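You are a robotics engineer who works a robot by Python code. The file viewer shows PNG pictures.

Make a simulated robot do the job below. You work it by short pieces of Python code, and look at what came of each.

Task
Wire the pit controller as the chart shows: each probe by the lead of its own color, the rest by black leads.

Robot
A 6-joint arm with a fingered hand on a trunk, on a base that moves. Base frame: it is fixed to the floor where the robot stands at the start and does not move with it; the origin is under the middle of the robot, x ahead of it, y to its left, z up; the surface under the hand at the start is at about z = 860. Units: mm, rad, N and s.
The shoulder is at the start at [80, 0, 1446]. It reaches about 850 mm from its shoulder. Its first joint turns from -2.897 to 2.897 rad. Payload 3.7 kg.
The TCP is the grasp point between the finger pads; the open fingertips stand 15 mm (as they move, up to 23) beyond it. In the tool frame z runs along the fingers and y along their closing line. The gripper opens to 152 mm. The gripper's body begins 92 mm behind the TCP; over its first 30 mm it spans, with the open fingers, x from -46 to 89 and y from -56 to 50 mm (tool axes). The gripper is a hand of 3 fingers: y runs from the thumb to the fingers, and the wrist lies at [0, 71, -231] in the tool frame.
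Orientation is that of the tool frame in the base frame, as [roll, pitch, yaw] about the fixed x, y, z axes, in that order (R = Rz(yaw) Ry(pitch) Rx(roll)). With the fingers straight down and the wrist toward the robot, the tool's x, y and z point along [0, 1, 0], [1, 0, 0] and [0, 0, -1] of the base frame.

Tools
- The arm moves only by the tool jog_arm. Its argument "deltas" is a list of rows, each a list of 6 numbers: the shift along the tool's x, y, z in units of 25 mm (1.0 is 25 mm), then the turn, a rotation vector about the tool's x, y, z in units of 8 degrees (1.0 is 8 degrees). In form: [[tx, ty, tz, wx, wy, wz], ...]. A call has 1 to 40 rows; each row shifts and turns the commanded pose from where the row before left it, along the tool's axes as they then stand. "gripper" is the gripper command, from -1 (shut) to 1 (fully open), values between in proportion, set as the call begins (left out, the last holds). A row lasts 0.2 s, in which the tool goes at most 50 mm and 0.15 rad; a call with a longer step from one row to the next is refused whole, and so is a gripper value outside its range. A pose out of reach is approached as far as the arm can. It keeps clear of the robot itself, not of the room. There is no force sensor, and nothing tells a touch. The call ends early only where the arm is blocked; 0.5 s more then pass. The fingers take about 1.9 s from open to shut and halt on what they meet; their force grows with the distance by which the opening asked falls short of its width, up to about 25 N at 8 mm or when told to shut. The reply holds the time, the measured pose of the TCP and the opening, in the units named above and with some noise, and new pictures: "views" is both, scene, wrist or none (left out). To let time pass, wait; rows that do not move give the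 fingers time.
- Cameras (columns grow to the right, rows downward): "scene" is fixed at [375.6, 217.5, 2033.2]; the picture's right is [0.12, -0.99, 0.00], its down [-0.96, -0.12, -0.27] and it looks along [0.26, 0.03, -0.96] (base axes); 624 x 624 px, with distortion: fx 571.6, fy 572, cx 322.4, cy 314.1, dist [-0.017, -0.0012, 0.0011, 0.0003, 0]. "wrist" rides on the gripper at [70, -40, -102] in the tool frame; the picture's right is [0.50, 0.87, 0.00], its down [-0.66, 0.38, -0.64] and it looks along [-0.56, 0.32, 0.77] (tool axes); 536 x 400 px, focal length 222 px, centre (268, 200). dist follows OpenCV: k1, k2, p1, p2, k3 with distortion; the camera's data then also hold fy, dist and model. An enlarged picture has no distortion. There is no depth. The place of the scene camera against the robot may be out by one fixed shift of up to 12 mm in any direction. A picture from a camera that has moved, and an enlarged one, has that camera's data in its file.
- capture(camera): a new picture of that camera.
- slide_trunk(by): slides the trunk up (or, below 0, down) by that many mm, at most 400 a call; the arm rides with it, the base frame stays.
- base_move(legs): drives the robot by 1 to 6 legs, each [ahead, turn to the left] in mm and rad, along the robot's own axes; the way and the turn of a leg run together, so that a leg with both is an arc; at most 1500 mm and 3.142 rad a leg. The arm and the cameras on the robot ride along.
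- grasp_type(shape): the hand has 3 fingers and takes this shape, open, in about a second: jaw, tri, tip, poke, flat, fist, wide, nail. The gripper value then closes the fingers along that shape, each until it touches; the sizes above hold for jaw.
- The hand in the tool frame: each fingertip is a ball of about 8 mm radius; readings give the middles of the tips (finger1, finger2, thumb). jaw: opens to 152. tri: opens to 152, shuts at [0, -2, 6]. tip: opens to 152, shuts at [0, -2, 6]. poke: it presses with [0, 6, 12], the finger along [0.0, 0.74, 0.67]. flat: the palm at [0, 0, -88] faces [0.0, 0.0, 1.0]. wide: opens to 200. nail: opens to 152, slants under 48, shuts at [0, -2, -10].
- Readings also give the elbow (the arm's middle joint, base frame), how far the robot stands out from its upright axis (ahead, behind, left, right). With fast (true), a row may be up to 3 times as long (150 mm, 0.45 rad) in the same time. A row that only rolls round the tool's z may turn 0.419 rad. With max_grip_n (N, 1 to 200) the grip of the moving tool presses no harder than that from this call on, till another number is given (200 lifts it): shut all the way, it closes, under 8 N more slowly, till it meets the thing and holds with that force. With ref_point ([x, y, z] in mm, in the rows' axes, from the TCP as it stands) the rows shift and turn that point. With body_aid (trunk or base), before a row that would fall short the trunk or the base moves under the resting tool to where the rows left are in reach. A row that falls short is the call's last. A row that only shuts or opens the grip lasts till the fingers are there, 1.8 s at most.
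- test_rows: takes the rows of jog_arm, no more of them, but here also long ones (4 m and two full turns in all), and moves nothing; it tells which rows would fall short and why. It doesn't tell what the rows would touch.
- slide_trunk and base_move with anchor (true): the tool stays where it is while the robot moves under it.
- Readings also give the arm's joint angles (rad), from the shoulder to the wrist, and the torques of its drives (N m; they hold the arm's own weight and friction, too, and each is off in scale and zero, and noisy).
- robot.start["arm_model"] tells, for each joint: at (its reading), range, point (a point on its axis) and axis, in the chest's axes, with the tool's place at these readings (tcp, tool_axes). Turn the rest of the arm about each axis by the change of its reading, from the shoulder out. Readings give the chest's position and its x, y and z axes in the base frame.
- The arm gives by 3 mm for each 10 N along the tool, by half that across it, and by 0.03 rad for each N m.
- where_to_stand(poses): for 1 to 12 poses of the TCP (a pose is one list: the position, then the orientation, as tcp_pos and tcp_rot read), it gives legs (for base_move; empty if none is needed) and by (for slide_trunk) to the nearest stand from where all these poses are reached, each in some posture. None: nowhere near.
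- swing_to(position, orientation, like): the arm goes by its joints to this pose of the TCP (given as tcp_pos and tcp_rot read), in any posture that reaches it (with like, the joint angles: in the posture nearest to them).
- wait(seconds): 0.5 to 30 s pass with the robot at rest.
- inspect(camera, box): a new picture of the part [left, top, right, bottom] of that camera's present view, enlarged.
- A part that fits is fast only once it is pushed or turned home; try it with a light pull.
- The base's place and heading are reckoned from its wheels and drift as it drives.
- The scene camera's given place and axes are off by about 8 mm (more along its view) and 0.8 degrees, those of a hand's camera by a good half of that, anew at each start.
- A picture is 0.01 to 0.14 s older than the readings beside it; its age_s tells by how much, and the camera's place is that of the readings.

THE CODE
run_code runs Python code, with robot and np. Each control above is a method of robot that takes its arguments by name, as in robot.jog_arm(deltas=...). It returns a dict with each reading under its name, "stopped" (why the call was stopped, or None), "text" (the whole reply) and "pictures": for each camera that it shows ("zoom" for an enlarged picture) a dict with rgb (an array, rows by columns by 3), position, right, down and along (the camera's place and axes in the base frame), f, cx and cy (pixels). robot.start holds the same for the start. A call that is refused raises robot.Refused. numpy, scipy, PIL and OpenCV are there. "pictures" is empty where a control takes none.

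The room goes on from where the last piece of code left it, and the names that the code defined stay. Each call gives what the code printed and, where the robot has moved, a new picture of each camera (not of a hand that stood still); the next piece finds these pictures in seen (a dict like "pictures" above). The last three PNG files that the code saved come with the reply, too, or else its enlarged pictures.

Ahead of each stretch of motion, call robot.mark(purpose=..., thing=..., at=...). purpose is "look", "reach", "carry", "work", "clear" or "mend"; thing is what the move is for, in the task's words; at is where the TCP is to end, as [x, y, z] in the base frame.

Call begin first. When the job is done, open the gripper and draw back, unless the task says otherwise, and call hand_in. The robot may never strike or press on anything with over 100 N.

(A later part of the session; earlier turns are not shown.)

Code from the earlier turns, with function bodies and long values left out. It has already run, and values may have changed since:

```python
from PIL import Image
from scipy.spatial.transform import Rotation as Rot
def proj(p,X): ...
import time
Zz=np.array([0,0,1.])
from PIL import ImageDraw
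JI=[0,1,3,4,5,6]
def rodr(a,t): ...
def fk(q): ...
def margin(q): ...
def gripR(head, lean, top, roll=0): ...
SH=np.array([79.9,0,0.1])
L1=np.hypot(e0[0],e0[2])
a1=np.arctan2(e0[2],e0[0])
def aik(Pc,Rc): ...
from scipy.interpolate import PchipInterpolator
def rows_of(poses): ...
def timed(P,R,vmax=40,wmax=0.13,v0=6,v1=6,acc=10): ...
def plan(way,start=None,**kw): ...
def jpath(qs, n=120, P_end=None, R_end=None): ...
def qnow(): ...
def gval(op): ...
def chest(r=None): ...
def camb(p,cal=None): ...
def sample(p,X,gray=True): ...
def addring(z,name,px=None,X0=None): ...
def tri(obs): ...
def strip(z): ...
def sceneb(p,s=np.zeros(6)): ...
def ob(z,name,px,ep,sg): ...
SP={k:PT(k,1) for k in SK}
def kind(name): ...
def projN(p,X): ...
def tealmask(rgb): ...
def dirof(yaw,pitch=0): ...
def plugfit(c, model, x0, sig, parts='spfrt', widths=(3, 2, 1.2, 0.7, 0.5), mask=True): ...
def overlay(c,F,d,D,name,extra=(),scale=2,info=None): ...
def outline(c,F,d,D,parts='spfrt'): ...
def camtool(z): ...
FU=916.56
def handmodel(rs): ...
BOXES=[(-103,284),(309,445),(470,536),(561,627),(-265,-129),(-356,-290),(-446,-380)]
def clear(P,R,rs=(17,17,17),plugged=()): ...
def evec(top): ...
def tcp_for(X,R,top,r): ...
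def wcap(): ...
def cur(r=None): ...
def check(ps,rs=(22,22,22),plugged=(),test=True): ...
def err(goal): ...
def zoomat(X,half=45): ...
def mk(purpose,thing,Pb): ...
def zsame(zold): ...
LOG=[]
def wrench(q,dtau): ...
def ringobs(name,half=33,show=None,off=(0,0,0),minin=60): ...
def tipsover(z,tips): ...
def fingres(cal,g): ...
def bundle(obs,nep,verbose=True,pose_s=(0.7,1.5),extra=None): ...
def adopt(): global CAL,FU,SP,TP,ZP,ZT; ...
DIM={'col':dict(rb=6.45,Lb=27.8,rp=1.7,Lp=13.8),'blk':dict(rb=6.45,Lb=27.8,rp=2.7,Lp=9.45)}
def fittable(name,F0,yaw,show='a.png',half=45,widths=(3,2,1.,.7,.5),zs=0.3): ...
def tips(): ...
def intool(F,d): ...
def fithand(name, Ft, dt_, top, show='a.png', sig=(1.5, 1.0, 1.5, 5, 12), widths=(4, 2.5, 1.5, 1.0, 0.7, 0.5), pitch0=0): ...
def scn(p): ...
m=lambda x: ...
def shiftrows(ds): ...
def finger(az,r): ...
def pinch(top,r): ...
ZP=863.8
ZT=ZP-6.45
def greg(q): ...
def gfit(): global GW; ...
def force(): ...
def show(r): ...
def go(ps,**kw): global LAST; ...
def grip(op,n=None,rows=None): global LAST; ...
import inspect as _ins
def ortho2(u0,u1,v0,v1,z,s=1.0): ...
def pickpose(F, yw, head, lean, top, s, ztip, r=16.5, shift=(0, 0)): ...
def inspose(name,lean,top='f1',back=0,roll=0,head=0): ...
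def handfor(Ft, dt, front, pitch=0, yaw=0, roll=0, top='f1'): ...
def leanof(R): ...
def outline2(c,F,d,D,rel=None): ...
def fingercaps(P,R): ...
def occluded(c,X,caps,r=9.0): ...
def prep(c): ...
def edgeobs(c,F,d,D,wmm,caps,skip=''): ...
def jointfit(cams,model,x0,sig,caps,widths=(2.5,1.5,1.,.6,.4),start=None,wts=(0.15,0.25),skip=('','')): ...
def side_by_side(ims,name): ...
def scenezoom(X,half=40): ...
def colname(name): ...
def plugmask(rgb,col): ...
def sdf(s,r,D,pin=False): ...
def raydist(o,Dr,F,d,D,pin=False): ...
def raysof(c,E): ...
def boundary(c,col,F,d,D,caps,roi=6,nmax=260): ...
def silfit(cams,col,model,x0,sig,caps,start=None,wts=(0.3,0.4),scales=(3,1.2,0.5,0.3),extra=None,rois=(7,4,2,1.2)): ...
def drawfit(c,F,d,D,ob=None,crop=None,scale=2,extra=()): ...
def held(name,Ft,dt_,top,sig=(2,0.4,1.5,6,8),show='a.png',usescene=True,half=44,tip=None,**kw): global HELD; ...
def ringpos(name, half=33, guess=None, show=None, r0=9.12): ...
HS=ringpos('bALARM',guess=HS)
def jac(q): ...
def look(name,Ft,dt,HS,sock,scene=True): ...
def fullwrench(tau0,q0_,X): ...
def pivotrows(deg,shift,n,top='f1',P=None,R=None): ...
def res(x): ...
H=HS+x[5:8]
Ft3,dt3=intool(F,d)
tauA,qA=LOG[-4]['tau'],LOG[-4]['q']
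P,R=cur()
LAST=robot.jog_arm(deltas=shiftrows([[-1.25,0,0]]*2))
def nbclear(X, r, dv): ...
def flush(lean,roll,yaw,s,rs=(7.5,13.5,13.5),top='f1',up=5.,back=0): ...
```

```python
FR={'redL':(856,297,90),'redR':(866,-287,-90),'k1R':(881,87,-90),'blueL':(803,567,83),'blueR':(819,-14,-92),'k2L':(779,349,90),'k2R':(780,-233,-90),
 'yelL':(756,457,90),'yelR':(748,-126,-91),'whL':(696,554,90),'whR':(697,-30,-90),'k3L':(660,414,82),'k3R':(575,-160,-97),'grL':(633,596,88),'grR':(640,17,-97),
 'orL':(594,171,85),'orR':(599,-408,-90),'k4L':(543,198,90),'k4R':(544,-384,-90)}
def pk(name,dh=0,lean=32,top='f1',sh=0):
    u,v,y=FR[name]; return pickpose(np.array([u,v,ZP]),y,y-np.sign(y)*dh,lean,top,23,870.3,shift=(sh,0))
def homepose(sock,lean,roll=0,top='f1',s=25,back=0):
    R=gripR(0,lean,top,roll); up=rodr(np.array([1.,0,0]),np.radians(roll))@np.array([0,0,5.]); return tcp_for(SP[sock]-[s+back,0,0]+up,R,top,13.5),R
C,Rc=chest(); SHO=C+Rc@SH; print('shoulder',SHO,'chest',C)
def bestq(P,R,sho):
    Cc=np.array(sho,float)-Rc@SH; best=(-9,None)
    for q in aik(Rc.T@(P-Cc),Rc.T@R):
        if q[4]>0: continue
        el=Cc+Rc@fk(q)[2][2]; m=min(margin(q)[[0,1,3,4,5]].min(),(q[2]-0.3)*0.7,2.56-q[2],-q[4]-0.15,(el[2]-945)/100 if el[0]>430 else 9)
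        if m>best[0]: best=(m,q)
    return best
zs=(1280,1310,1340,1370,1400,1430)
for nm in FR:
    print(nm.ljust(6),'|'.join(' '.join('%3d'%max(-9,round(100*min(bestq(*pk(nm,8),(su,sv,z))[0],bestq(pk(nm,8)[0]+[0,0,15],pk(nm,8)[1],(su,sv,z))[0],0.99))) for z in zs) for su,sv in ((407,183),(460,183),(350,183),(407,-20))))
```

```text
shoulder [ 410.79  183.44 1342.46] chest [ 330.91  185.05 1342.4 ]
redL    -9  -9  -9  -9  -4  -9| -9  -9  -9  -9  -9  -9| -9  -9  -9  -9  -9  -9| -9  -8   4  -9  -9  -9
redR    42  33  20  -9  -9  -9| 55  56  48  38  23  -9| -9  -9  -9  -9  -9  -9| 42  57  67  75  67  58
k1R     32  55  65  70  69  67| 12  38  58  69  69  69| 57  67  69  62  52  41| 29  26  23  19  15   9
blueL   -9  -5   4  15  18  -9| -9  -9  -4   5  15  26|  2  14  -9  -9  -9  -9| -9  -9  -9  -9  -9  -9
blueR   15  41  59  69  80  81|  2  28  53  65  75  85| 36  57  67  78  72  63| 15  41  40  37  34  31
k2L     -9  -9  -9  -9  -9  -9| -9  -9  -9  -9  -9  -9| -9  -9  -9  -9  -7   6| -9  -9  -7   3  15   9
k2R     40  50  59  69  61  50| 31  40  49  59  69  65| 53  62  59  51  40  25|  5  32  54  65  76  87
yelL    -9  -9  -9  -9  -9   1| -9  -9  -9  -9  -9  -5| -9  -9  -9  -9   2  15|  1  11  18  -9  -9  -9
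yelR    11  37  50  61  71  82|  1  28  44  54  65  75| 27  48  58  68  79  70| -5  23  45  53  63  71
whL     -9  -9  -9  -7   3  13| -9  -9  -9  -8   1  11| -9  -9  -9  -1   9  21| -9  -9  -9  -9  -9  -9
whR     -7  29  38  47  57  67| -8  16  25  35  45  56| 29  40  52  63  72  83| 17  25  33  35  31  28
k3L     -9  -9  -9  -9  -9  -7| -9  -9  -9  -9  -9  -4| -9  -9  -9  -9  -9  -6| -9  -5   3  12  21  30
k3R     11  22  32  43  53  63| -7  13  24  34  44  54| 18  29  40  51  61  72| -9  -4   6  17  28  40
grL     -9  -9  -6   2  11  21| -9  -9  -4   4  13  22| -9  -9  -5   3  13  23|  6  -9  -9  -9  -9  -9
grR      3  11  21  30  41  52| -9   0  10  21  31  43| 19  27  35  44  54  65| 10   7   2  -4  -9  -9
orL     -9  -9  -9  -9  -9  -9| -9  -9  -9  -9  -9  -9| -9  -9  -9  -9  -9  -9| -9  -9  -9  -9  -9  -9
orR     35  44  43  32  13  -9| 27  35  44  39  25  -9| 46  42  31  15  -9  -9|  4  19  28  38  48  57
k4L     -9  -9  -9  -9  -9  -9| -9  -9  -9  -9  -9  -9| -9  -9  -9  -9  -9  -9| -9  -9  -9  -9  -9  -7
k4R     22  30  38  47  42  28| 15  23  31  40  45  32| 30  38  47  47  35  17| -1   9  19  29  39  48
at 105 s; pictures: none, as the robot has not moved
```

```python
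def bestq(P,R,sho,pos=False):
    Cc=np.array(sho,float)-Rc@SH; best=(-9,None)
    for q in aik(Rc.T@(P-Cc),Rc.T@R):
        if (q[4]>0 and not pos) or abs(q[3])>2.2: continue
        zel=sho[2]+L1*np.sin(q[1]+a1); uel=sho[0]+L1*np.cos(q[1]+a1)*np.cos(np.arctan2(Rc[1,0],Rc[0,0])-q[0])
        m=min(margin(q)[[0,1,3,4,5]].min(),(q[2]-0.3)*0.7,2.56-q[2],abs(q[4])-0.15,(zel-945)/100 if uel>430 else 9)
        if m>best[0]: best=(m,q)
    return best
q=qnow(); print(SHO[2]+L1*np.sin(q[1]+a1),LAST['elbow'])
JB={'redL':'bred','blueL':'c2','k2L':'cDAMPER','yelL':'byel','whL':'c4','k3L':'bPOWER','grL':'bgr','orL':'c6','k4L':'cFAN'}
grid_=[(su,sv,sz) for su in (300,355,410,460) for sv in range(-350,501,70) for sz in (1280,1320,1360,1400,1440,1475)]
t0=time.time()
for nm,sk in JB.items():
  for top in ('f1','thumb'):
    P,R=pk(nm,6,top=top); hp=[homepose(sk,52,0,top,back=15),homepose(sk,64,0,top)]
    r=[]
    for g in grid_:
        m=bestq(P,R,g)[0]
        if m<0.05: continue
        m=min(m,bestq(P+[0,0,15],R,g)[0]); r.append((round(m,2),round(min(bestq(*h,g,pos=True)[0] for h in hp),2),g))
    r.sort(key=lambda x:-x[0]); r2=sorted(r,key=lambda x:-min(x[0],x[1]))
    print(nm,top,'pick only',[(float(a),g) for a,b,g in r[:2]],'both',[(float(a),float(b),g) for a,b,g in r2[:3]])
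print(time.time()-t0)
```

```text
1063.224203400503 [441.3, 451.1, 1063.8]
redL f1 pick only [(0.16, (460, 140, 1475)), (0.12, (460, 210, 1475))] both [(0.16, 0.25, (460, 140, 1475)), (0.12, 0.33, (460, 210, 1475)), (0.11, 0.47, (460, 280, 1475))]
redL thumb pick only [(0.74, (460, 0, 1360)), (0.68, (410, 0, 1320))] both [(0.52, 0.56, (460, 70, 1320)), (0.45, 0.51, (355, 140, 1320)), (0.44, 0.5, (410, 140, 1360))]
blueL f1 pick only [(0.26, (460, 140, 1400)), (0.22, (460, 210, 1440))] both [(0.26, 0.59, (460, 140, 1400)), (0.22, 0.55, (460, 210, 1440)), (0.21, 0.28, (410, 350, 1475))]
blueL thumb pick only [(0.85, (460, 280, 1400)), (0.83, (410, 280, 1360))] both [(0.67, 0.64, (460, 350, 1360)), (0.72, 0.63, (460, 350, 1400)), (0.67, 0.53, (410, 350, 1360))]
k2L f1 pick only [(0.28, (460, 0, 1475)), (0.18, (460, -140, 1360))] both [(0.28, 0.7, (460, 0, 1475)), (0.18, 0.58, (460, -140, 1360)), (0.16, 0.54, (410, 70, 1475))]
k2L thumb pick only [(0.8, (460, 0, 1360)), (0.79, (460, 0, 1400))] both [(0.57, 0.59, (460, 140, 1400)), (0.52, 0.57, (460, 140, 1360)), (0.52, 0.46, (410, 140, 1360))]
yelL f1 pick only [(0.25, (460, 70, 1475)), (0.24, (460, 0, 1400))] both [(0.24, 0.47, (460, 0, 1400)), (0.25, 0.21, (460, 70, 1475)), (0.21, 0.28, (410, 140, 1475))]
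yelL thumb pick only [(0.88, (460, 140, 1400)), (0.81, (410, 140, 1360))] both [(0.74, 0.71, (460, 140, 1360)), (0.81, 0.61, (410, 140, 1360)), (0.88, 0.55, (460, 140, 1400))]
whL f1 pick only [(0.35, (460, 140, 1475)), (0.26, (460, 70, 1440))] both [(0.35, 0.64, (460, 140, 1475)), (0.26, 0.69, (460, 70, 1440)), (0.25, 0.61, (410, 140, 1440))]
whL thumb pick only [(0.9, (460, 280, 1440)), (0.85, (355, 210, 1360))] both [(0.73, 0.62, (460, 280, 1400)), (0.58, 0.65, (460, 280, 1360)), (0.72, 0.54, (410, 280, 1360))]
k3L f1 pick only [(0.43, (460, -70, 1440)), (0.4, (410, 0, 1475))] both [(0.16, 0.12, (460, 70, 1440)), (0.16, 0.12, (460, 140, 1475)), (0.06, 0.17, (300, 490, 1475))]
k3L thumb pick only [(0.85, (355, 140, 1400)), (0.84, (300, 140, 1360))] both [(0.52, 0.46, (355, 210, 1320)), (0.51, 0.45, (410, 210, 1360)), (0.53, 0.41, (300, 210, 1280))]
grL f1 pick only [(0.44, (460, 140, 1475)), (0.36, (460, 70, 1400))] both [(0.36, 0.57, (460, 70, 1400)), (0.44, 0.35, (460, 140, 1475)), (0.33, 0.5, (460, 0, 1320))]
grL thumb pick only [(0.86, (355, 280, 1400)), (0.85, (300, 280, 1360))] both [(0.55, 0.54, (355, 70, 1320)), (0.53, 0.52, (410, 140, 1360)), (0.51, 0.46, (300, 70, 1280))]
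orL f1 pick only [(0.48, (460, -280, 1475)), (0.46, (410, -280, 1475))] both [(0.37, 0.5, (460, -350, 1400)), (0.36, 0.43, (410, -350, 1400)), (0.36, 0.4, (460, -280, 1440))]
orL thumb pick only [(0.84, (355, -70, 1440)), (0.83, (300, -140, 1400))] both [(0.52, 0.55, (410, -210, 1360)), (0.49, 0.5, (355, -280, 1320)), (0.58, 0.46, (355, -210, 1320))]
k4L f1 pick only [(0.52, (460, -280, 1475)), (0.45, (410, -280, 1475))] both [(0.42, 0.56, (460, -350, 1400)), (0.41, 0.47, (460, -210, 1475)), (0.4, 0.53, (410, -350, 1400))]
k4L thumb pick only [(0.87, (300, -70, 1440)), (0.84, (355, -70, 1475))] both [(0.46, 0.47, (300, -350, 1280)), (0.45, 0.45, (355, -280, 1320)), (0.4, 0.51, (355, -350, 1320))]
2.260010004043579
at 105 s; pictures: none, as the robot has not moved
```

```python
PLUGGED=['bALARM']
def clear(P,R,rs=(17,17,17),plugged=None):
    plugged=PLUGGED if plugged is None or plugged==() else plugged
    S,L=handmodel(rs); X=P+S[:,:3]@R.T; r=S[:,3]
    out={'table':X[:,2]-r-ZT}
    out['box']=np.min([np.linalg.norm(np.maximum(0,np.maximum([FU,a,0]-X,X-[FU+66,b,ZT+80])),axis=1) for a,b in BOXES],0)-r
    out['probe']=np.min([np.linalg.norm(np.c_[X[:,0]-959,X[:,1]-SP[k][1],np.maximum(0,X[:,2]-1030)],axis=1) for k in ('bred','byel','bgr','bblue','bor','bwh')],0)-r-6
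    out['chart']=np.linalg.norm(np.c_[np.maximum(0,1003-X[:,0]),np.maximum(0,np.abs(X[:,1]-91)-215)],axis=1)-r
    if plugged: out['plugs']=np.min([sdf(X[:,0]-SP[k][0],np.hypot(X[:,1]-SP[k][1],X[:,2]-SP[k][2]),DIM['blk']) for k in plugged],0)-r
    return {k:(round(float(v.min()),1),L[v.argmin()]) for k,v in out.items()}
for lean in (32,26):
  for hd,sh in ((74,0),(78,0),(80,-2),(84,-7)):
    P,R=pickpose(np.array([856,297,ZP]),90,hd,lean,'thumb',23,870.3,shift=(sh,0)); print(lean,hd,sh,clear(P,R,(21,21,21)),bestq(P,R,SHO))
for sk in ('bred','byel','bgr','bPOWER','c2','c4'):
    for lean,back in ((52,15),(63,0)):
        P,R=homepose(sk,lean,0,'thumb',back=back); print(sk,lean,clear(P,R,(7.5,13.5,13.5)[::-1])['table'],[np.round(q,2) for q in aik(Rc.T@(P-C),Rc.T@R)])
```

```text
32 74 0 {'table': (1.5, 'f13'), 'box': (3.6, 'f17'), 'probe': (75.1, 'cam'), 'chart': (56.6, 'cam'), 'plugs': (265.5, 'thumb5')} (np.float64(0.4929553473105608), array([ 0.16,  0.32,  1.37,  1.25, -1.51,  1.71]))
32 78 0 {'table': (1.5, 'f13'), 'box': (0.2, 'f17'), 'probe': (69.7, 'cam'), 'chart': (54.6, 'cam'), 'plugs': (265.0, 'thumb5')} (np.float64(0.4320921876898747), array([ 0.16,  0.36,  1.31,  1.26, -1.58,  1.67]))
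32 80 -2 {'table': (1.5, 'f13'), 'box': (0.5, 'f17'), 'probe': (67.7, 'cam'), 'chart': (55.8, 'cam'), 'plugs': (265.0, 'thumb5')} (np.float64(0.400482097515654), array([ 0.16,  0.37,  1.29,  1.26, -1.61,  1.65]))
32 84 -7 {'table': (1.5, 'f13'), 'box': (2.4, 'f17'), 'probe': (64.1, 'cam'), 'chart': (59.4, 'cam'), 'plugs': (265.4, 'thumb5')} (np.float64(0.3377199522665122), array([ 0.16,  0.4 ,  1.25,  1.26, -1.67,  1.62]))
26 74 0 {'table': (2.7, 'f13'), 'box': (3.1, 'f17'), 'probe': (63.2, 'cam'), 'chart': (53.3, 'cam'), 'plugs': (259.0, 'thumb7')} (np.float64(0.4902164431323226), array([ 0.12,  0.33,  1.42,  1.13, -1.52,  1.79]))
26 78 0 {'table': (2.7, 'f13'), 'box': (-0.3, 'f17'), 'probe': (57.9, 'cam'), 'chart': (52.1, 'cam'), 'plugs': (258.4, 'thumb7')} (np.float64(0.43317856985577996), array([ 0.12,  0.36,  1.37,  1.15, -1.57,  1.74]))
26 80 -2 {'table': (2.7, 'f13'), 'box': (0.2, 'f17'), 'probe': (55.9, 'cam'), 'chart': (53.7, 'cam'), 'plugs': (258.4, 'thumb7')} (np.float64(0.4031370146144988), array([ 0.12,  0.37,  1.35,  1.15, -1.6 ,  1.72]))
26 84 -7 {'table': (2.7, 'f13'), 'box': (2.2, 'f17'), 'probe': (52.7, 'cam'), 'chart': (58.2, 'cam'), 'plugs': (258.7, 'thumb7')} (np.float64(0.3430530204232922), array([ 0.12,  0.39,  1.32,  1.16, -1.66,  1.68]))
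bred 52 (29.1, 'f13') [array([-0.78,  0.13,  1.49, -1.56, -0.76, -1.61]), array([-0.78,  0.13,  1.49,  1.58,  0.76,  1.53])]
bred 63 (27.2, 'f13') [array([-0.77,  0.16,  1.29, -2.  , -0.82, -1.18]), array([-0.77,  0.16,  1.29,  1.14,  0.82,  1.96])]
byel 52 (29.1, 'f13') [array([-0.69,  0.05,  1.59, -1.53, -0.67, -1.65]), array([-0.69,  0.05,  1.59,  1.61,  0.67,  1.5 ])]
byel 63 (27.2, 'f13') [array([-0.68,  0.08,  1.4 , -2.03, -0.73, -1.16]), array([-0.68,  0.08,  1.4 ,  1.11,  0.73,  1.98])]
bgr 52 (29.1, 'f13') [array([-0.58, -0.02,  1.67, -1.5 , -0.56, -1.67]), array([-0.58, -0.02,  1.67,  1.64,  0.56,  1.47])]
bgr 63 (27.2, 'f13') [array([-0.57,  0.01,  1.48, -2.09, -0.63, -1.1 ]), array([-0.57,  0.01,  1.48,  1.06,  0.63,  2.04])]
bPOWER 52 (29.1, 'f13') [array([-0.93,  0.34,  1.2 , -1.64, -0.91, -1.5 ]), array([-0.93,  0.34,  1.2 ,  1.5 ,  0.91,  1.64])]
bPOWER 63 (27.2, 'f13') [array([-0.93,  0.38,  0.96, -2.  , -1.01, -1.14]), array([-0.93,  0.38,  0.96,  1.14,  1.01,  2.01])]
c2 52 (29.1, 'f13') [array([ 0.12, -0.14,  1.8 ,  1.2 , -0.15,  1.95]), array([ 0.12, -0.14,  1.8 , -1.94,  0.15, -1.19])]
c2 63 (27.2, 'f13') [array([ 0.11, -0.12,  1.61,  2.72, -0.33,  0.43]), array([ 0.11, -0.12,  1.61, -0.42,  0.33, -2.71])]
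c4 52 (29.1, 'f13') [array([ 0.39, -0.08,  1.74,  1.46, -0.41,  1.71]), array([ 0.39, -0.08,  1.74, -1.69,  0.41, -1.43])]
c4 63 (27.2, 'f13') [array([ 0.39, -0.06,  1.55,  2.22, -0.5 ,  0.96]), array([ 0.39, -0.06,  1.55, -0.92,  0.5 , -2.18])]
at 105 s; pictures: none, as the robot has not moved
```

```python
def route(way,branch=None,**kw):
    C,Rc=chest(); qs=[qnow()]; P0_,R0_=cur(); s=aik(Rc.T@(P0_-C),Rc.T@R0_); qs=[min(s,key=lambda x:np.abs(x-qs[0]).sum())]
    for i,w in enumerate(way):
        if isinstance(w,np.ndarray) and w.shape==(6,): qs.append(w); continue
        s=aik(Rc.T@(w[0]-C),Rc.T@w[1]); b=(branch or {}).get(i)
        if b: s=[x for x in s if np.sign(x[4])==b]
        qs.append(min(s,key=lambda x:np.abs(x-qs[-1]).sum()))
    global QS; QS=np.array(qs)
    return timed(*jpath(qs,n=200),**kw)
def go(ps,pre=0,**kw):
    global LAST
    rows=[[0.]*6]*pre+rows_of(ps)
    for i in range(0,len(rows),40):
        LAST=robot.jog_arm(deltas=rows[i:i+40],**kw)
        if LAST['stopped']: print(LAST['text']); break
    show(LAST); P,R=cur()
    print('  err',P-ps[-1][0],'mrad',Rot.from_matrix(R@ps[-1][1].T).as_rotvec()*1000,'q',qnow())
    LOG.append(dict(start=ps[0],goal=ps[-1],got=(P,R),q=qnow(),tau=np.array(LAST['joint torques'])[JI])); return LAST
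P,R=cur()
Ph,Rh=pickpose(np.array([856,297,ZP]),90,73,30,'thumb',22,870.3,shift=(-1.5,0))
ps1=plan([(P+[-22,0,8],R),(P+[-50,-8,25],gripR(2,62,'f1'))],vmax=20,v0=5,v1=18,acc=8)
ps=route([(P+[-20,0,8],R),(P+[-55,-15,30],rodr(Zz,0.05)@gripR(0,60,'f1')),(Ph+[-22,20,62],Rh),(Ph+[-3,0,28],Rh)],vmax=42,v0=5,v1=5,acc=9)
print(QS); check(ps[2:],(21,21,21)); print([np.round(p[0]).tolist() for p in ps[::2]])
```

```text
[[-0.92  0.51  1.02 -0.31 -0.61  1.8 ]
 [-0.95  0.46  1.14 -0.33 -0.68  1.82]
 [-0.92  0.36  1.51 -0.01 -1.02  1.57]
 [ 0.1   0.26  1.72  1.18 -1.56  2.01]
 [ 0.15  0.31  1.52  1.2  -1.54  1.86]]
rows 17 clear {'table': (13.5, 'f23'), 'box': (8.9, 'f17'), 'probe': (37.0, 'cam'), 'chart': (60.5, 'cam'), 'plugs': (4.8, 'thumb0')} margin [1.91 1.41 0.85 1.66 0.45 0.99] max dq 0.19 nan 0 elbow min z 1022 qend [ 0.15  0.31  1.52  1.2  -1.54  1.86]
every row is in reach
[[902.0, 591.0, 903.0], [881.0, 588.0, 915.0], [853.0, 577.0, 937.0], [836.0, 553.0, 909.0], [835.0, 514.0, 892.0], [835.0, 472.0, 885.0], [834.0, 426.0, 889.0], [833.0, 376.0, 904.0], [834.0, 316.0, 927.0], [851.0, 290.0, 903.0]]
at 105 s; pictures: scene, wrist
```

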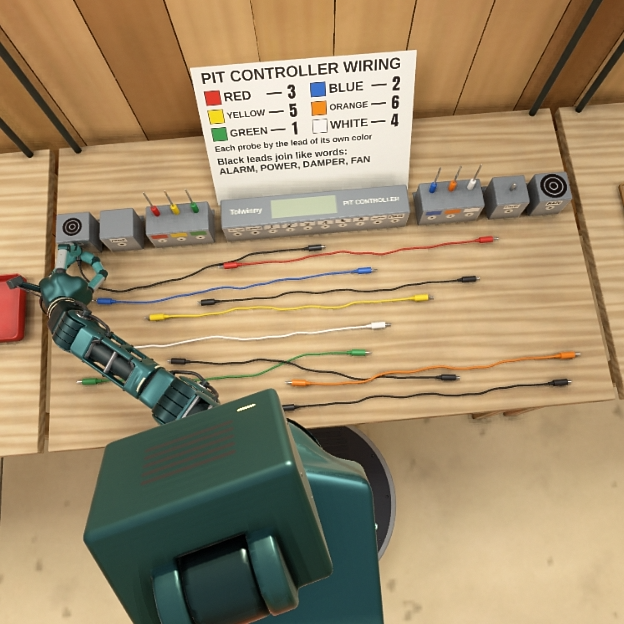

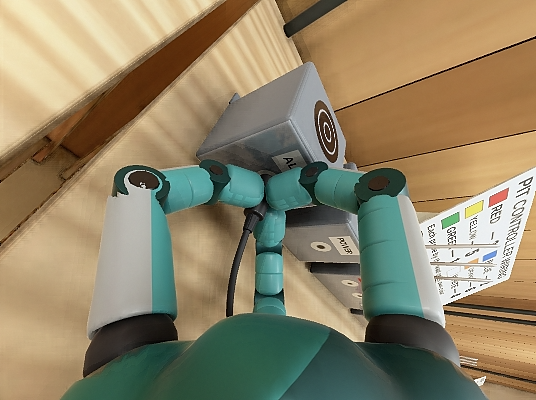

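```python
def route(way,branch=None,n=160,start=None,q0_=None,ch=None,**kw):
    # way: poses (P,R), or (P,None) to fix the place only; wrist joints run evenly, the TCP follows a spline
    C,Rc=ch or chest(); P0_,R0_=start or cur(); q0_=qnow() if q0_ is None else q0_
    qs=[min(aik(Rc.T@(P0_-C),Rc.T@R0_),key=lambda x:np.abs(x-q0_).sum())]; Ps=[P0_]; idx=[0]
    for i,w in enumerate(way):
        Ps.append(np.array(w[0],float))
        if w[1] is None: continue
        s=aik(Rc.T@(w[0]-C),Rc.T@w[1]); b=(branch or {}).get(i)
        if b: s=[x for x in s if np.sign(x[4])==b]
        qs.append(min(s,key=lambda x:np.abs(x-qs[-1]).sum())); idx.append(i+1)
    qs=np.array(qs); Ps=np.array(Ps); d=np.linalg.norm(np.diff(Ps,axis=0),axis=1)+1e-3
    for a,b,dq in zip(idx[:-1],idx[1:],np.abs(np.diff(qs[:,3:],axis=0)).max(1)): d[a:b]*=max(1,200*dq/d[a:b].sum())
    s=np.r_[0,np.cumsum(d)]; ss=np.linspace(0,s[-1],n)
    Pp=PchipInterpolator(s,Ps)(ss); Q=PchipInterpolator(s[idx],qs)(ss); Rs=[]; corr=np.zeros(3)
    for P,q in zip(Pp,Q):
        q0q=q[:3].copy(); q[:3]+=corr
        for it in range(6):
            p,r,pts,axs=fk(q); e=Rc.T@(P-C)-p
            if np.linalg.norm(e)<0.02: break
            q[:3]+=np.clip(np.linalg.solve(np.cross(axs[:3],p-pts[:3]).T,e),-.2,.2)
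        corr=q[:3]-q0q; Rs.append(Rc@r)
    global QS; QS=Q
    Rs=Rot.from_matrix(np.array(Rs)); w=np.linspace(0,1,n)[:,None]
    fix=(1-w)*(Rot.from_matrix(R0_)*Rs[0].inv()).as_rotvec()+w*(Rot.from_matrix(way[-1][1])*Rs[-1].inv()).as_rotvec()
    return timed(Pp,Rot.from_rotvec(fix)*Rs,**kw)
def brief(ps,step=2): print([(*np.round(p[0]).astype(int).tolist(),round(leanof(p[1]))) for p in ps[::step]])
ps=route([(P+[-20,0,8],R),(P+[-55,-15,28],gripR(3,60,'f1')),(np.array([820,440,945.]),None),(Ph+[-20,20,60],Rh),(Ph+[-3,0,28],Rh)],vmax=42,v0=5,v1=5,acc=9)
brief(ps)
if check(ps,(21,21,21)):
    mk('clear','black lead, left plug',P+[-55,-15,28])
    k=5
    go(ps[:k+1],pre=1,gripper=gval(26),max_grip_n=200) if False else None
```

```text
[(902, 591, 903, 69), (878, 591, 913, 69), (850, 579, 930, 61), (835, 548, 938, 51), (825, 502, 942, 42), (820, 455, 945, 35), (821, 412, 944, 29), (826, 364, 940, 28), (836, 314, 930, 30), (851, 290, 903, 30)]
rows 19 clear {'table': (20.4, 'f27'), 'box': (0.5, 'f12'), 'probe': (56.6, 'cam'), 'chart': (60.4, 'cam'), 'plugs': (-0.8, 'thumb0')} margin [1.9  1.34 0.62 1.66 0.46 1.  ] max dq 0.16 nan 0 elbow min z 1014 qend [ 0.15  0.31  1.52  1.2  -1.54  1.86]
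every row is in reach
at 105 s; pictures: scene, wrist
```

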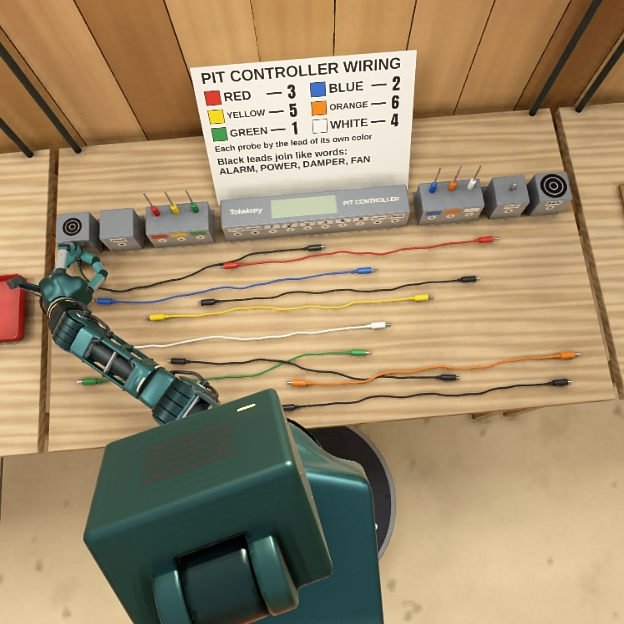

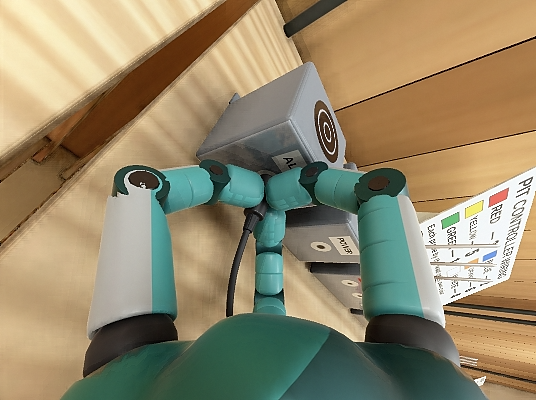

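```python
P,R=cur()
ps=route([(P+[-18,0,7],R),(P+[-46,-8,24],gripR(2,63,'f1'))],vmax=25,v0=5,v1=8,acc=8)
mk('clear','black lead, left plug',ps[-1][0]); go(ps,pre=1,gripper=gval(26),max_grip_n=200)
def seated(name,sock,show='a.png'):
    # gap and tilt of a plug in its socket, from the hand camera and the scene camera
    cz=camb(zoomat(SP[sock]-[14,0,0],36)); cs=scenezoom(SP[sock]-[14,0,0],26)
    side_by_side([Image.fromarray(cz['rgb']).resize((804,600),Image.BICUBIC),Image.fromarray(cs['rgb']).resize((600,600),Image.BICUBIC)],show)
seated('k1L','bALARM')
```

```text
t 107.8 P [853.34 582.92 926.7 ] open 26.0 r [21.4, 21.7, 22.1] tz [-9.9, -10.2, -10.3] F [-0.2 -1.3  0.1] stopped None
  err [-2.91 -0.35 -0.47] mrad [ 1.05 -4.35 -2.61] q [-0.94  0.37  1.43 -0.08 -0.91  1.61]
at 108 s; pictures: scene, wrist, a.png
```

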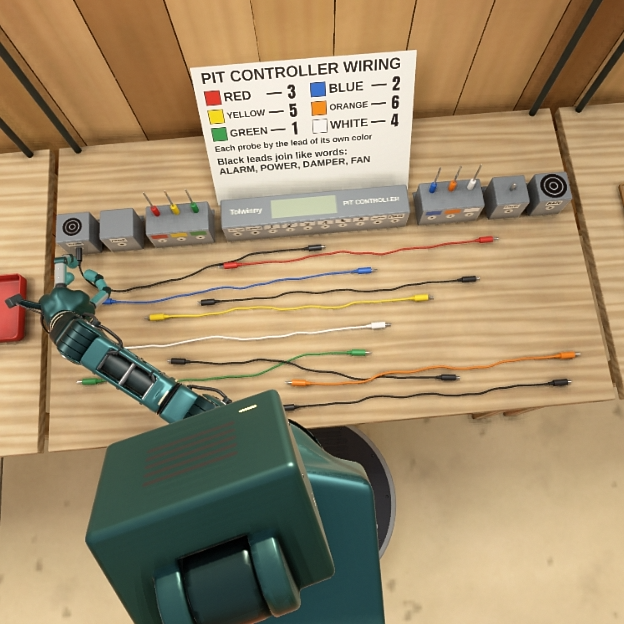

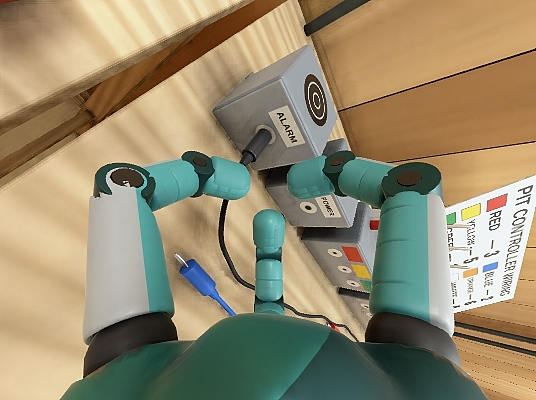

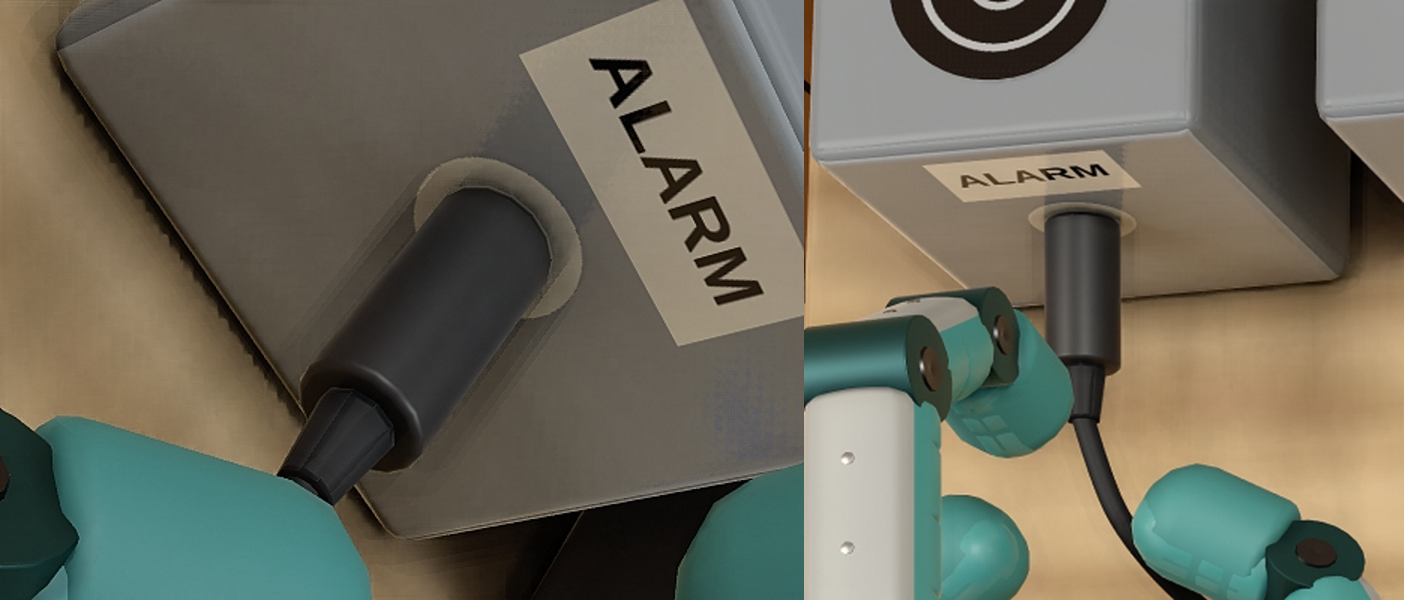

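```python
ps=route([(np.array([822,450,942.]),None),(Ph+[-20,20,58],Rh),(Ph+[-3,0,26],Rh)],vmax=42,v0=8,v1=5,acc=9); brief(ps)
mk('reach','red lead, left plug',Ph)
if check(ps,(21,21,21)): go(ps)
def ontable(name,F0,yaw,show='a.png',half=48,zs=0.3,sig=(4,4,8)):
    P,R=cur(); c=camb(zoomat(np.array([F0[0],F0[1],ZP])-12*dirof(yaw),half)); m=lambda x,i=0:(np.array([x[0],x[1],x[3]]),dirof(x[2]),DIM[kind(name)])
    x,info=silfit([c],colname(name),m,[F0[0],F0[1],yaw,ZP],[*sig,zs],fingercaps(P,R))
    x2,i2=plugfit(c,m,x,[1,1,2,zs],widths=(1.,.7,.5),parts='sfrt')
    print(name,'sil',x,info['n'],info['inl'],'edge',x2,i2['n'],i2['inl'])
    if show: drawfit(c,*m(x2),ob=info['ob'][0]).save(show)
    return np.array([x2[0],x2[1],x2[3]]),x2[2]
F,yw=ontable('redL',[856,297],90)
```

```text
[(853, 583, 927, 63), (850, 575, 929, 60), (843, 557, 932, 52), (834, 530, 936, 43), (826, 496, 940, 34), (822, 451, 942, 28), (825, 384, 939, 27), (836, 314, 928, 30), (851, 290, 901, 30)]
rows 17 clear {'table': (27.9, 'f13'), 'box': (8.8, 'f17'), 'probe': (50.8, 'cam'), 'chart': (60.4, 'cam'), 'plugs': (31.9, 'thumb0')} margin [1.92 1.39 0.69 1.66 0.46 1.  ] max dq 0.13 nan 0 elbow min z 1020 qend [ 0.14  0.3   1.52  1.2  -1.53  1.85]
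every row is in reach
t 111.6 P [853.43 287.41 896.72] open 26.0 r [21.4, 21.7, 22.1] tz [-9.9, -10.2, -10.3] F [ 0.7  0.2 -0.7] stopped None
  err [-1.59  0.89  3.41] mrad [3.2  1.63 0.2 ] q [ 0.14  0.3   1.52  1.2  -1.53  1.86]
redL sil [852.76 298.17  91.15 864.25] [184] [158] edge [852.88 298.02  90.11 864.22] 32 32
at 112 s; pictures: scene, wrist, a.png
```

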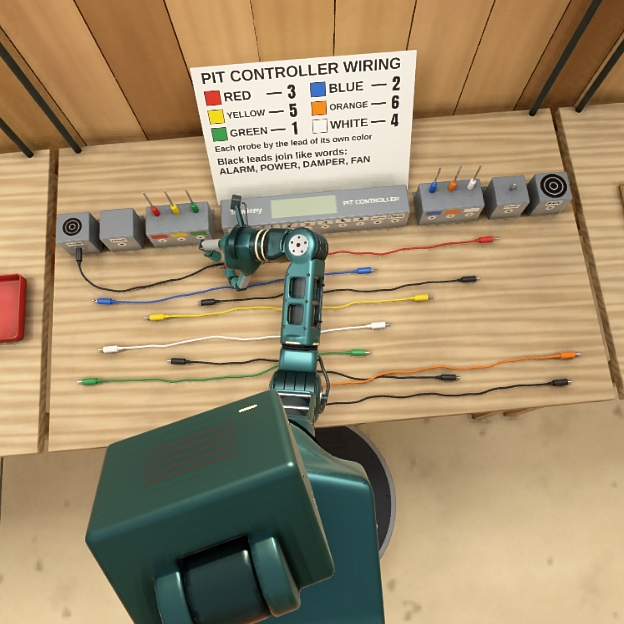

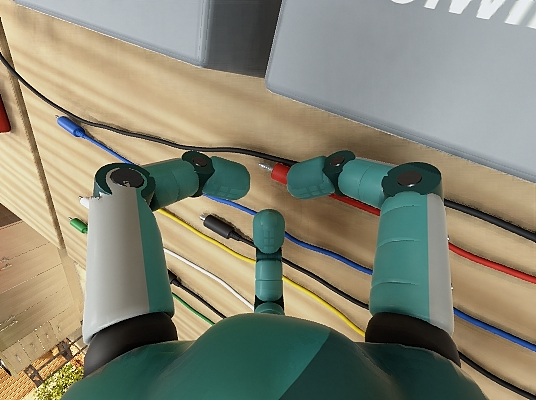

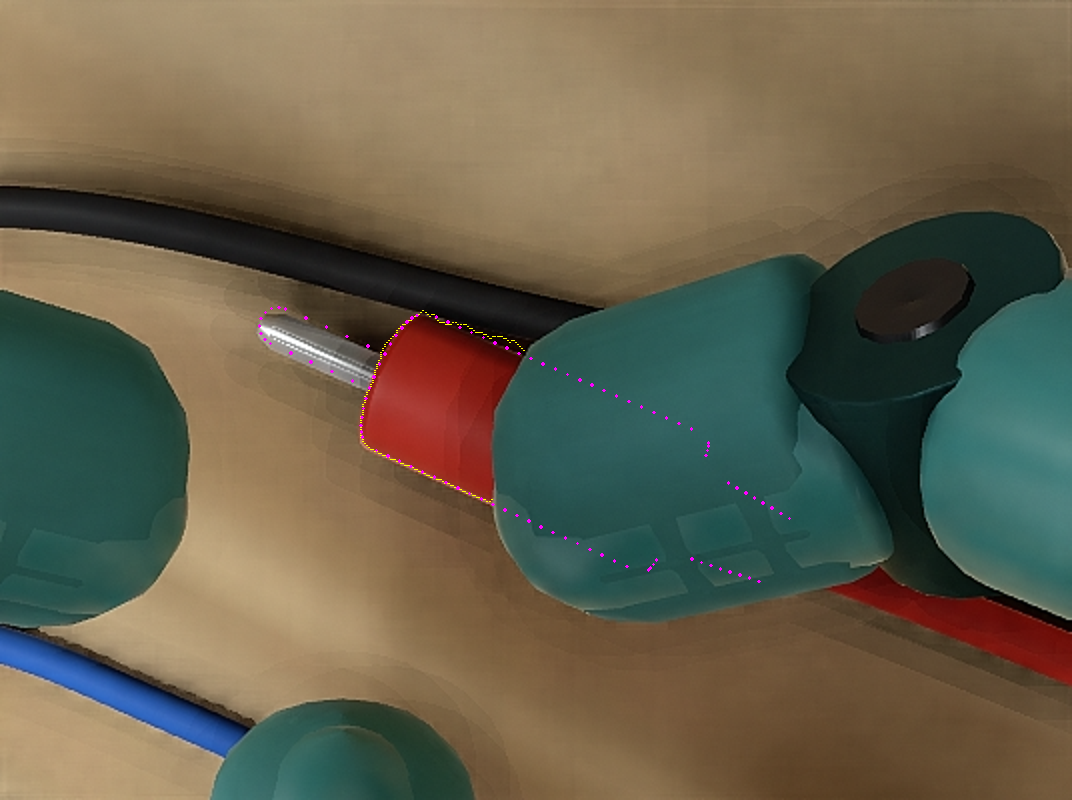

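```python
def onscene(name,F0,yaw,show=None):
    c=scenezoom(np.array([F0[0],F0[1],ZP])-12*dirof(yaw),26); m=lambda x,i=0:(np.array([x[0],x[1],ZP]),dirof(x[2]),DIM[kind(name)])
    x,info=silfit([c],colname(name),m,[F0[0],F0[1],yaw],[5,5,10],[])
    x2,i2=plugfit(c,m,x,[1,1,2],widths=(1.2,.8),parts='sfrt'); print(name,'scene',x,info['n'],info['inl'],'edge',x2,i2['n'],i2['inl'])
    if show: drawfit(c,*m(x2),ob=info['ob'][0],crop=(500,500)).save(show)
    return np.array([x2[0],x2[1],ZP]),x2[2]
ontable('redL',F,yw,show=None,zs=4)
for nm in ('k2L','blueL','whL'):
    onscene(nm,FR[nm][:2],FR[nm][2]); ontable(nm,FR[nm][:2],FR[nm][2],show=None,zs=0.01,half=33)
cs=scenezoom(cur()[0],40); im=Image.fromarray(cs['rgb']); dr=ImageDraw.Draw(im); P,R=cur(); S,L=handmodel((21.4,21.7,22.1))
for s_,l in zip(S,L):
    if l[-1] in '037':
        q=proj(cs,P+R@s_[:3]); r=s_[3]*cs['f']/1150; dr.ellipse([q[0]-r,q[1]-r,q[0]+r,q[1]+r],outline=(255,0,255))
im.save('a.png')
```

```text
redL sil [854.94 296.44  92.31 869.18] [189] [172] edge [853.87 297.02  90.71 866.86] 32 32
k2L scene [773.61 347.87 100.23] [323] [40] edge [774.18 348.03 101.2 ] 56 29
k2L sil [775.04 349.79  89.86 863.8 ] [321] [187] edge [774.92 349.67  89.99 863.8 ] 67 63
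blueL scene [802.8  565.45  82.85] [473] [312] edge [802.92 565.36  82.55] 67 66
blueL sil [798.16 568.4   82.75 863.8 ] [358] [250] edge [798.62 568.27  81.28 863.8 ] 66 57
whL scene [697.42 552.83  88.82] [506] [197] edge [696.5  551.56  89.99] 67 63
whL sil [689.26 554.43 116.45 863.8 ] [208] [84] edge [690.08 554.46 114.09 863.8 ] 41 32
at 112 s; pictures: a.png
```

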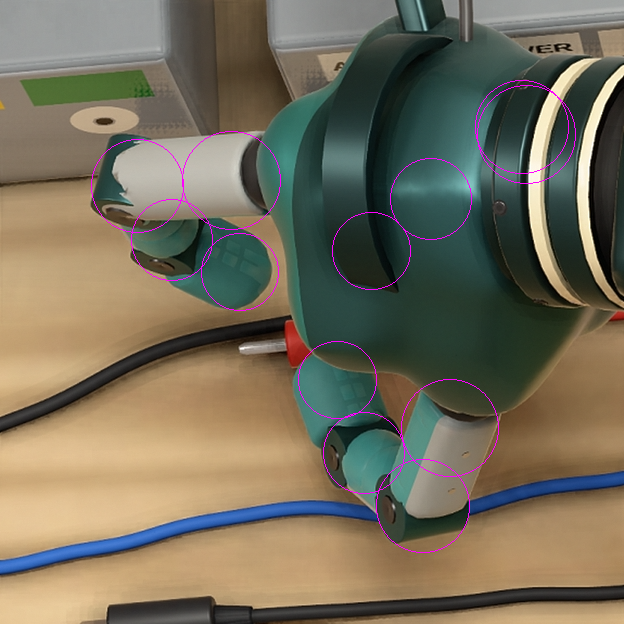

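```python
BIAS=np.array([2.6,0,-1.3]); _clear0=clear
def clear(P,R,rs=(17,17,17),plugged=None): return _clear0(P+BIAS,R,rs,plugged)
F=np.array([853.5,297.6,ZP+1.3]); yw=90
Ph,Rh=pickpose(F,yw,74,30,'thumb',21.5,872.3,shift=(-1.0,0))
ps=plan([(Ph+[0,0,10],Rh),(Ph,Rh)],vmax=12,v0=5,v1=3,acc=5)
if check(ps,(21.5,21.5,22)): go(ps)
print(tips())
F1,yw1=ontable('redL',F,yw,zs=1.0)
```

```text
rows 4 clear {'table': (2.4, 'f13'), 'box': (4.2, 'f17'), 'probe': (69.5, 'cam'), 'chart': (56.4, 'cam'), 'plugs': (261.3, 'thumb5')} margin [2.72 1.45 1.03 1.66 0.47 1.14] max dq 0.04 nan 0 elbow min z 1027 qend [ 0.14  0.31  1.42  1.21 -1.51  1.76]
every row is in reach
t 112.8 P [857.03 289.01 867.54] open 26.0 r [21.4, 21.7, 22.1] tz [-9.9, -10.2, -10.3] F [ 0.1 -0.6  1. ] stopped None
  err [ 1.21  1.33 -1.77] mrad [-8.93 -7.31 -1.89] q [ 0.13  0.31  1.42  1.2  -1.5   1.75]
[[871.24 270.59 871.28]
 [834.86 280.48 870.94]
 [861.05 302.55 887.42]]
redL sil [856.4  296.44  90.93 867.34] [251] [158] edge [854.27 297.64  90.89 864.07] 52 51
at 113 s; pictures: scene, wrist, a.png
```

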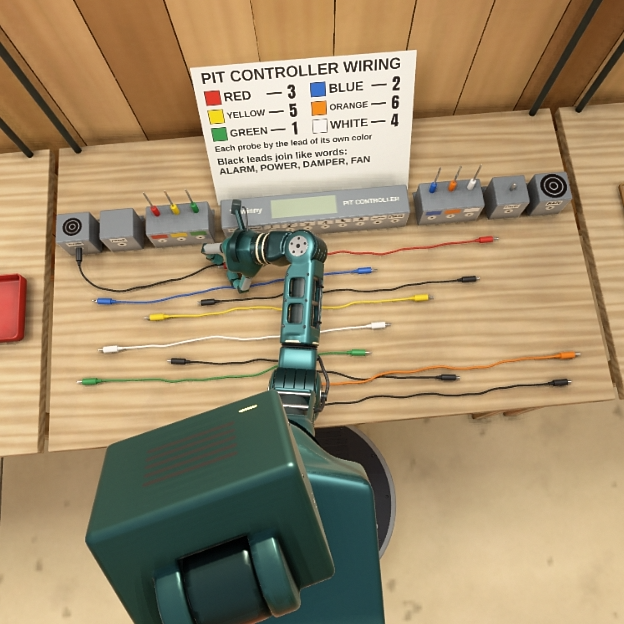

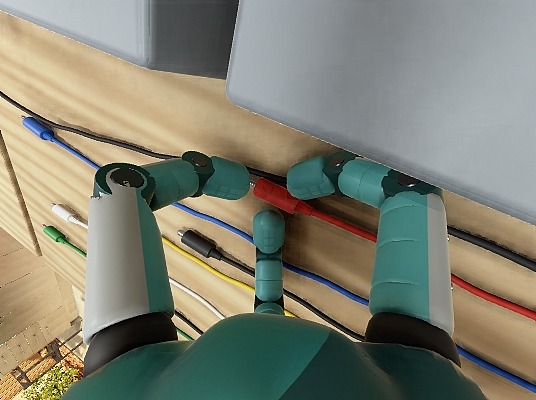

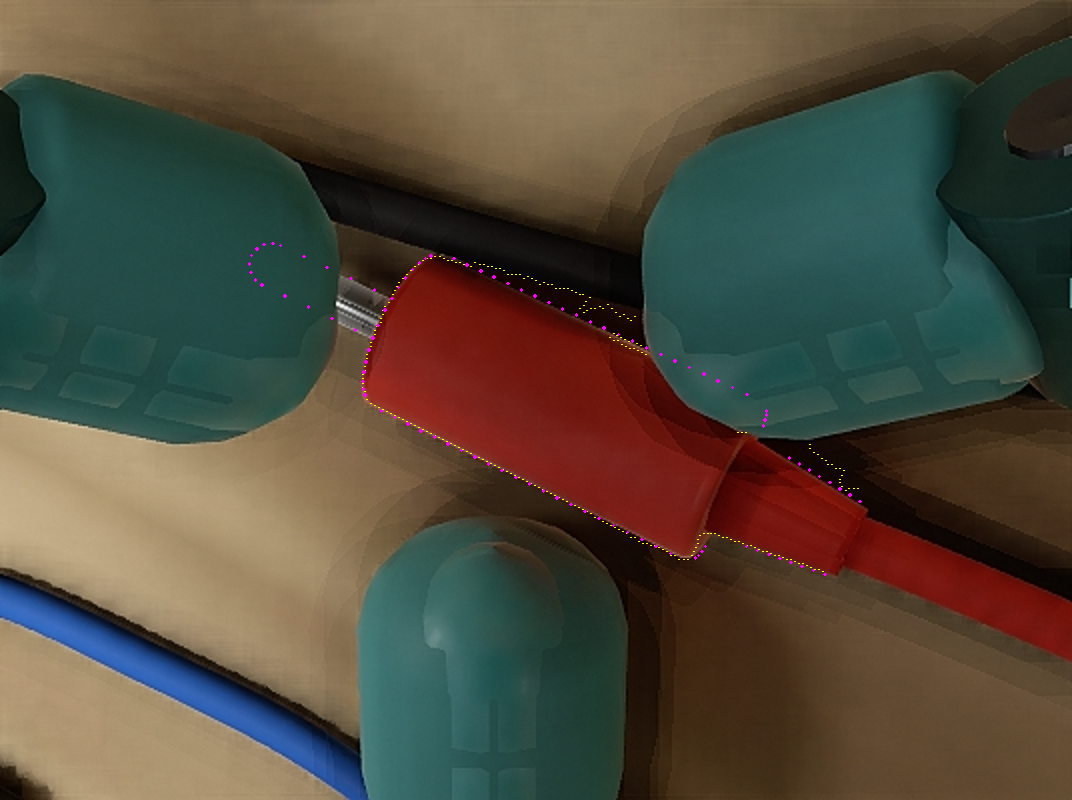

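```python
P,R=cur()
Pg,Rg=pickpose(F1,yw1,83,30,'thumb',22.0,870.3,shift=(-6.5,0)); Pg[2]=P[2]-1.5
ps=plan([(Pg,Rg)],vmax=10,v0=4,v1=3,acc=4); check(ps,(21.5,21.5,22),test=False)
ps+=[(Pg+[0,0,-0.6*i],Rg) for i in (1,2,3)]
go(ps,gripper=-1,max_grip_n=5); print(tips())
P,R=cur(); Ft,dt_=intool(F1+[-6,0,0],dirof(88))
Ft,dt_=held('redL',Ft,dt_,'thumb',usescene=False,sig=(2,1,1,6,3))
```

```text
rows 3 clear {'table': (-0.8, 'f13'), 'box': (1.2, 'f17'), 'probe': (59.4, 'cam'), 'chart': (56.1, 'cam'), 'plugs': (259.2, 'thumb6')} margin [2.72 1.46 1.14 1.64 0.36 1.25] max dq 0.06 nan 0 elbow min z 1028 qend [ 0.14  0.38  1.3   1.23 -1.65  1.65]
t 114.2 P [848.68 285.58 867.22] open 11.2 r [15.3, 16.1, 10.1] tz [-9.9, -9.9, -11.7] F [0.5 2.2 5.4] stopped None
  err [-0.89 -2.02  2.97] mrad [5.26 5.61 7.6 ] q [ 0.15  0.39  1.28  1.23 -1.66  1.65]
[[859.92 271.87 871.4 ]
 [833.7  274.98 871.62]
 [849.   288.39 882.41]]
redL held [-4.41 -3.22  4.33  2.02  1.42  0.    0.  ] sd [0.2  0.31 0.5  1.33 2.3  2.   2.  ] n [203] inl [100] | s 19.8 axis off tips -3.1 yaw 90.0 pitch 1.4 th_rel 28.6
at 114 s; pictures: scene, wrist, a.png
```

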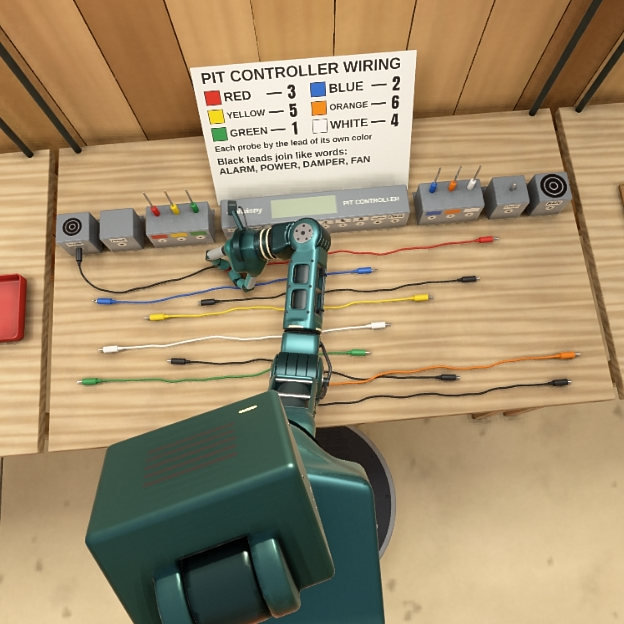

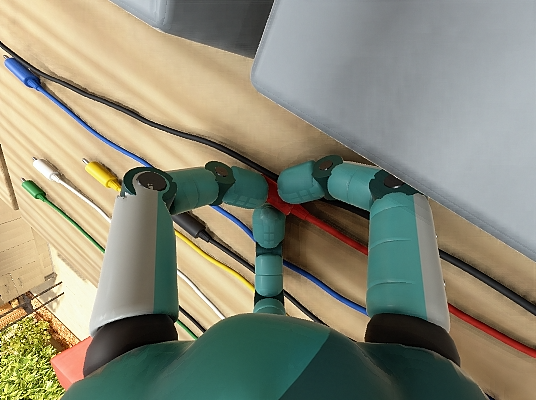

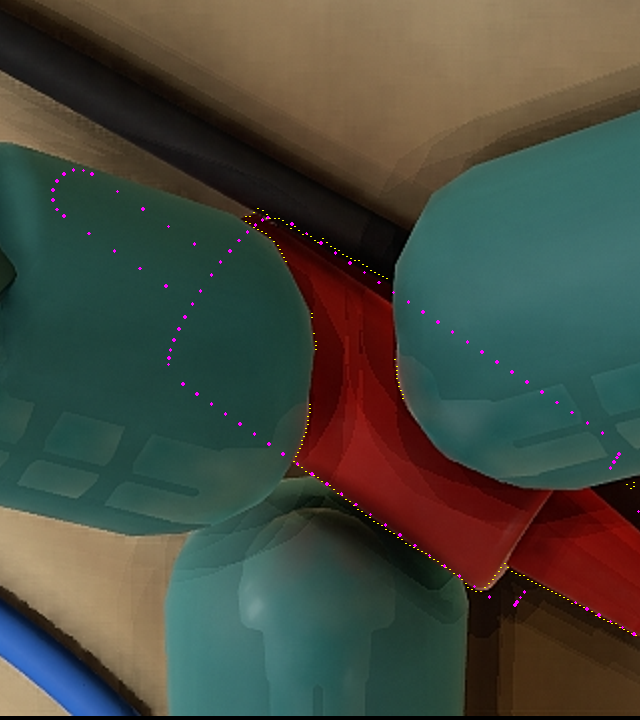

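```python
src=_ins.getsource(plugmask).replace("'red':((H<=6)|(H>=172))&(S>130)","'red':((H<=4)|(H>=172))&(S>150)&(V>40)"); exec(src)
mk('carry','red lead, left plug',SP['bred']-[20,0,0])
P,R=cur()
ps=plan([(P+[-1,0,12],R),(P+[-8,4,32],gripR(78,33,'thumb'))],vmax=14,v0=5,v1=6,acc=4)
if check(ps,(15,16,10)): go(ps)
Ft,dt_=intool(F1+[-7,-1.5,0]+cur()[0]-P,dirof(85,0))
w=wcap(); Image.fromarray(zoomat(cur()[0],60)['rgb']).resize((1072,800),Image.BICUBIC).save('a.png')
```

```text
rows 4 clear {'table': (1.7, 'f13'), 'box': (4.0, 'f17'), 'probe': (61.4, 'cam'), 'chart': (57.5, 'cam'), 'plugs': (266.4, 'thumb7')} margin [2.7  1.45 1.06 1.59 0.33 1.2 ] max dq 0.08 nan 0 elbow min z 1027 qend [ 0.16  0.3   1.5   1.28 -1.62  1.8 ]
every row is in reach
t 115.4 P [840.76 289.88 896.68] open 10.0 r [15.3, 14.5, 8.8] tz [-9.9, -9.6, -11.9] F [-0.4  0.3 -0.1] stopped None
  err [ 0.07  0.31 -2.54] mrad [-2.56 -0.44 -9.54] q [ 0.16  0.3   1.5   1.27 -1.6   1.8 ]
at 115 s; pictures: scene, wrist, a.png
```

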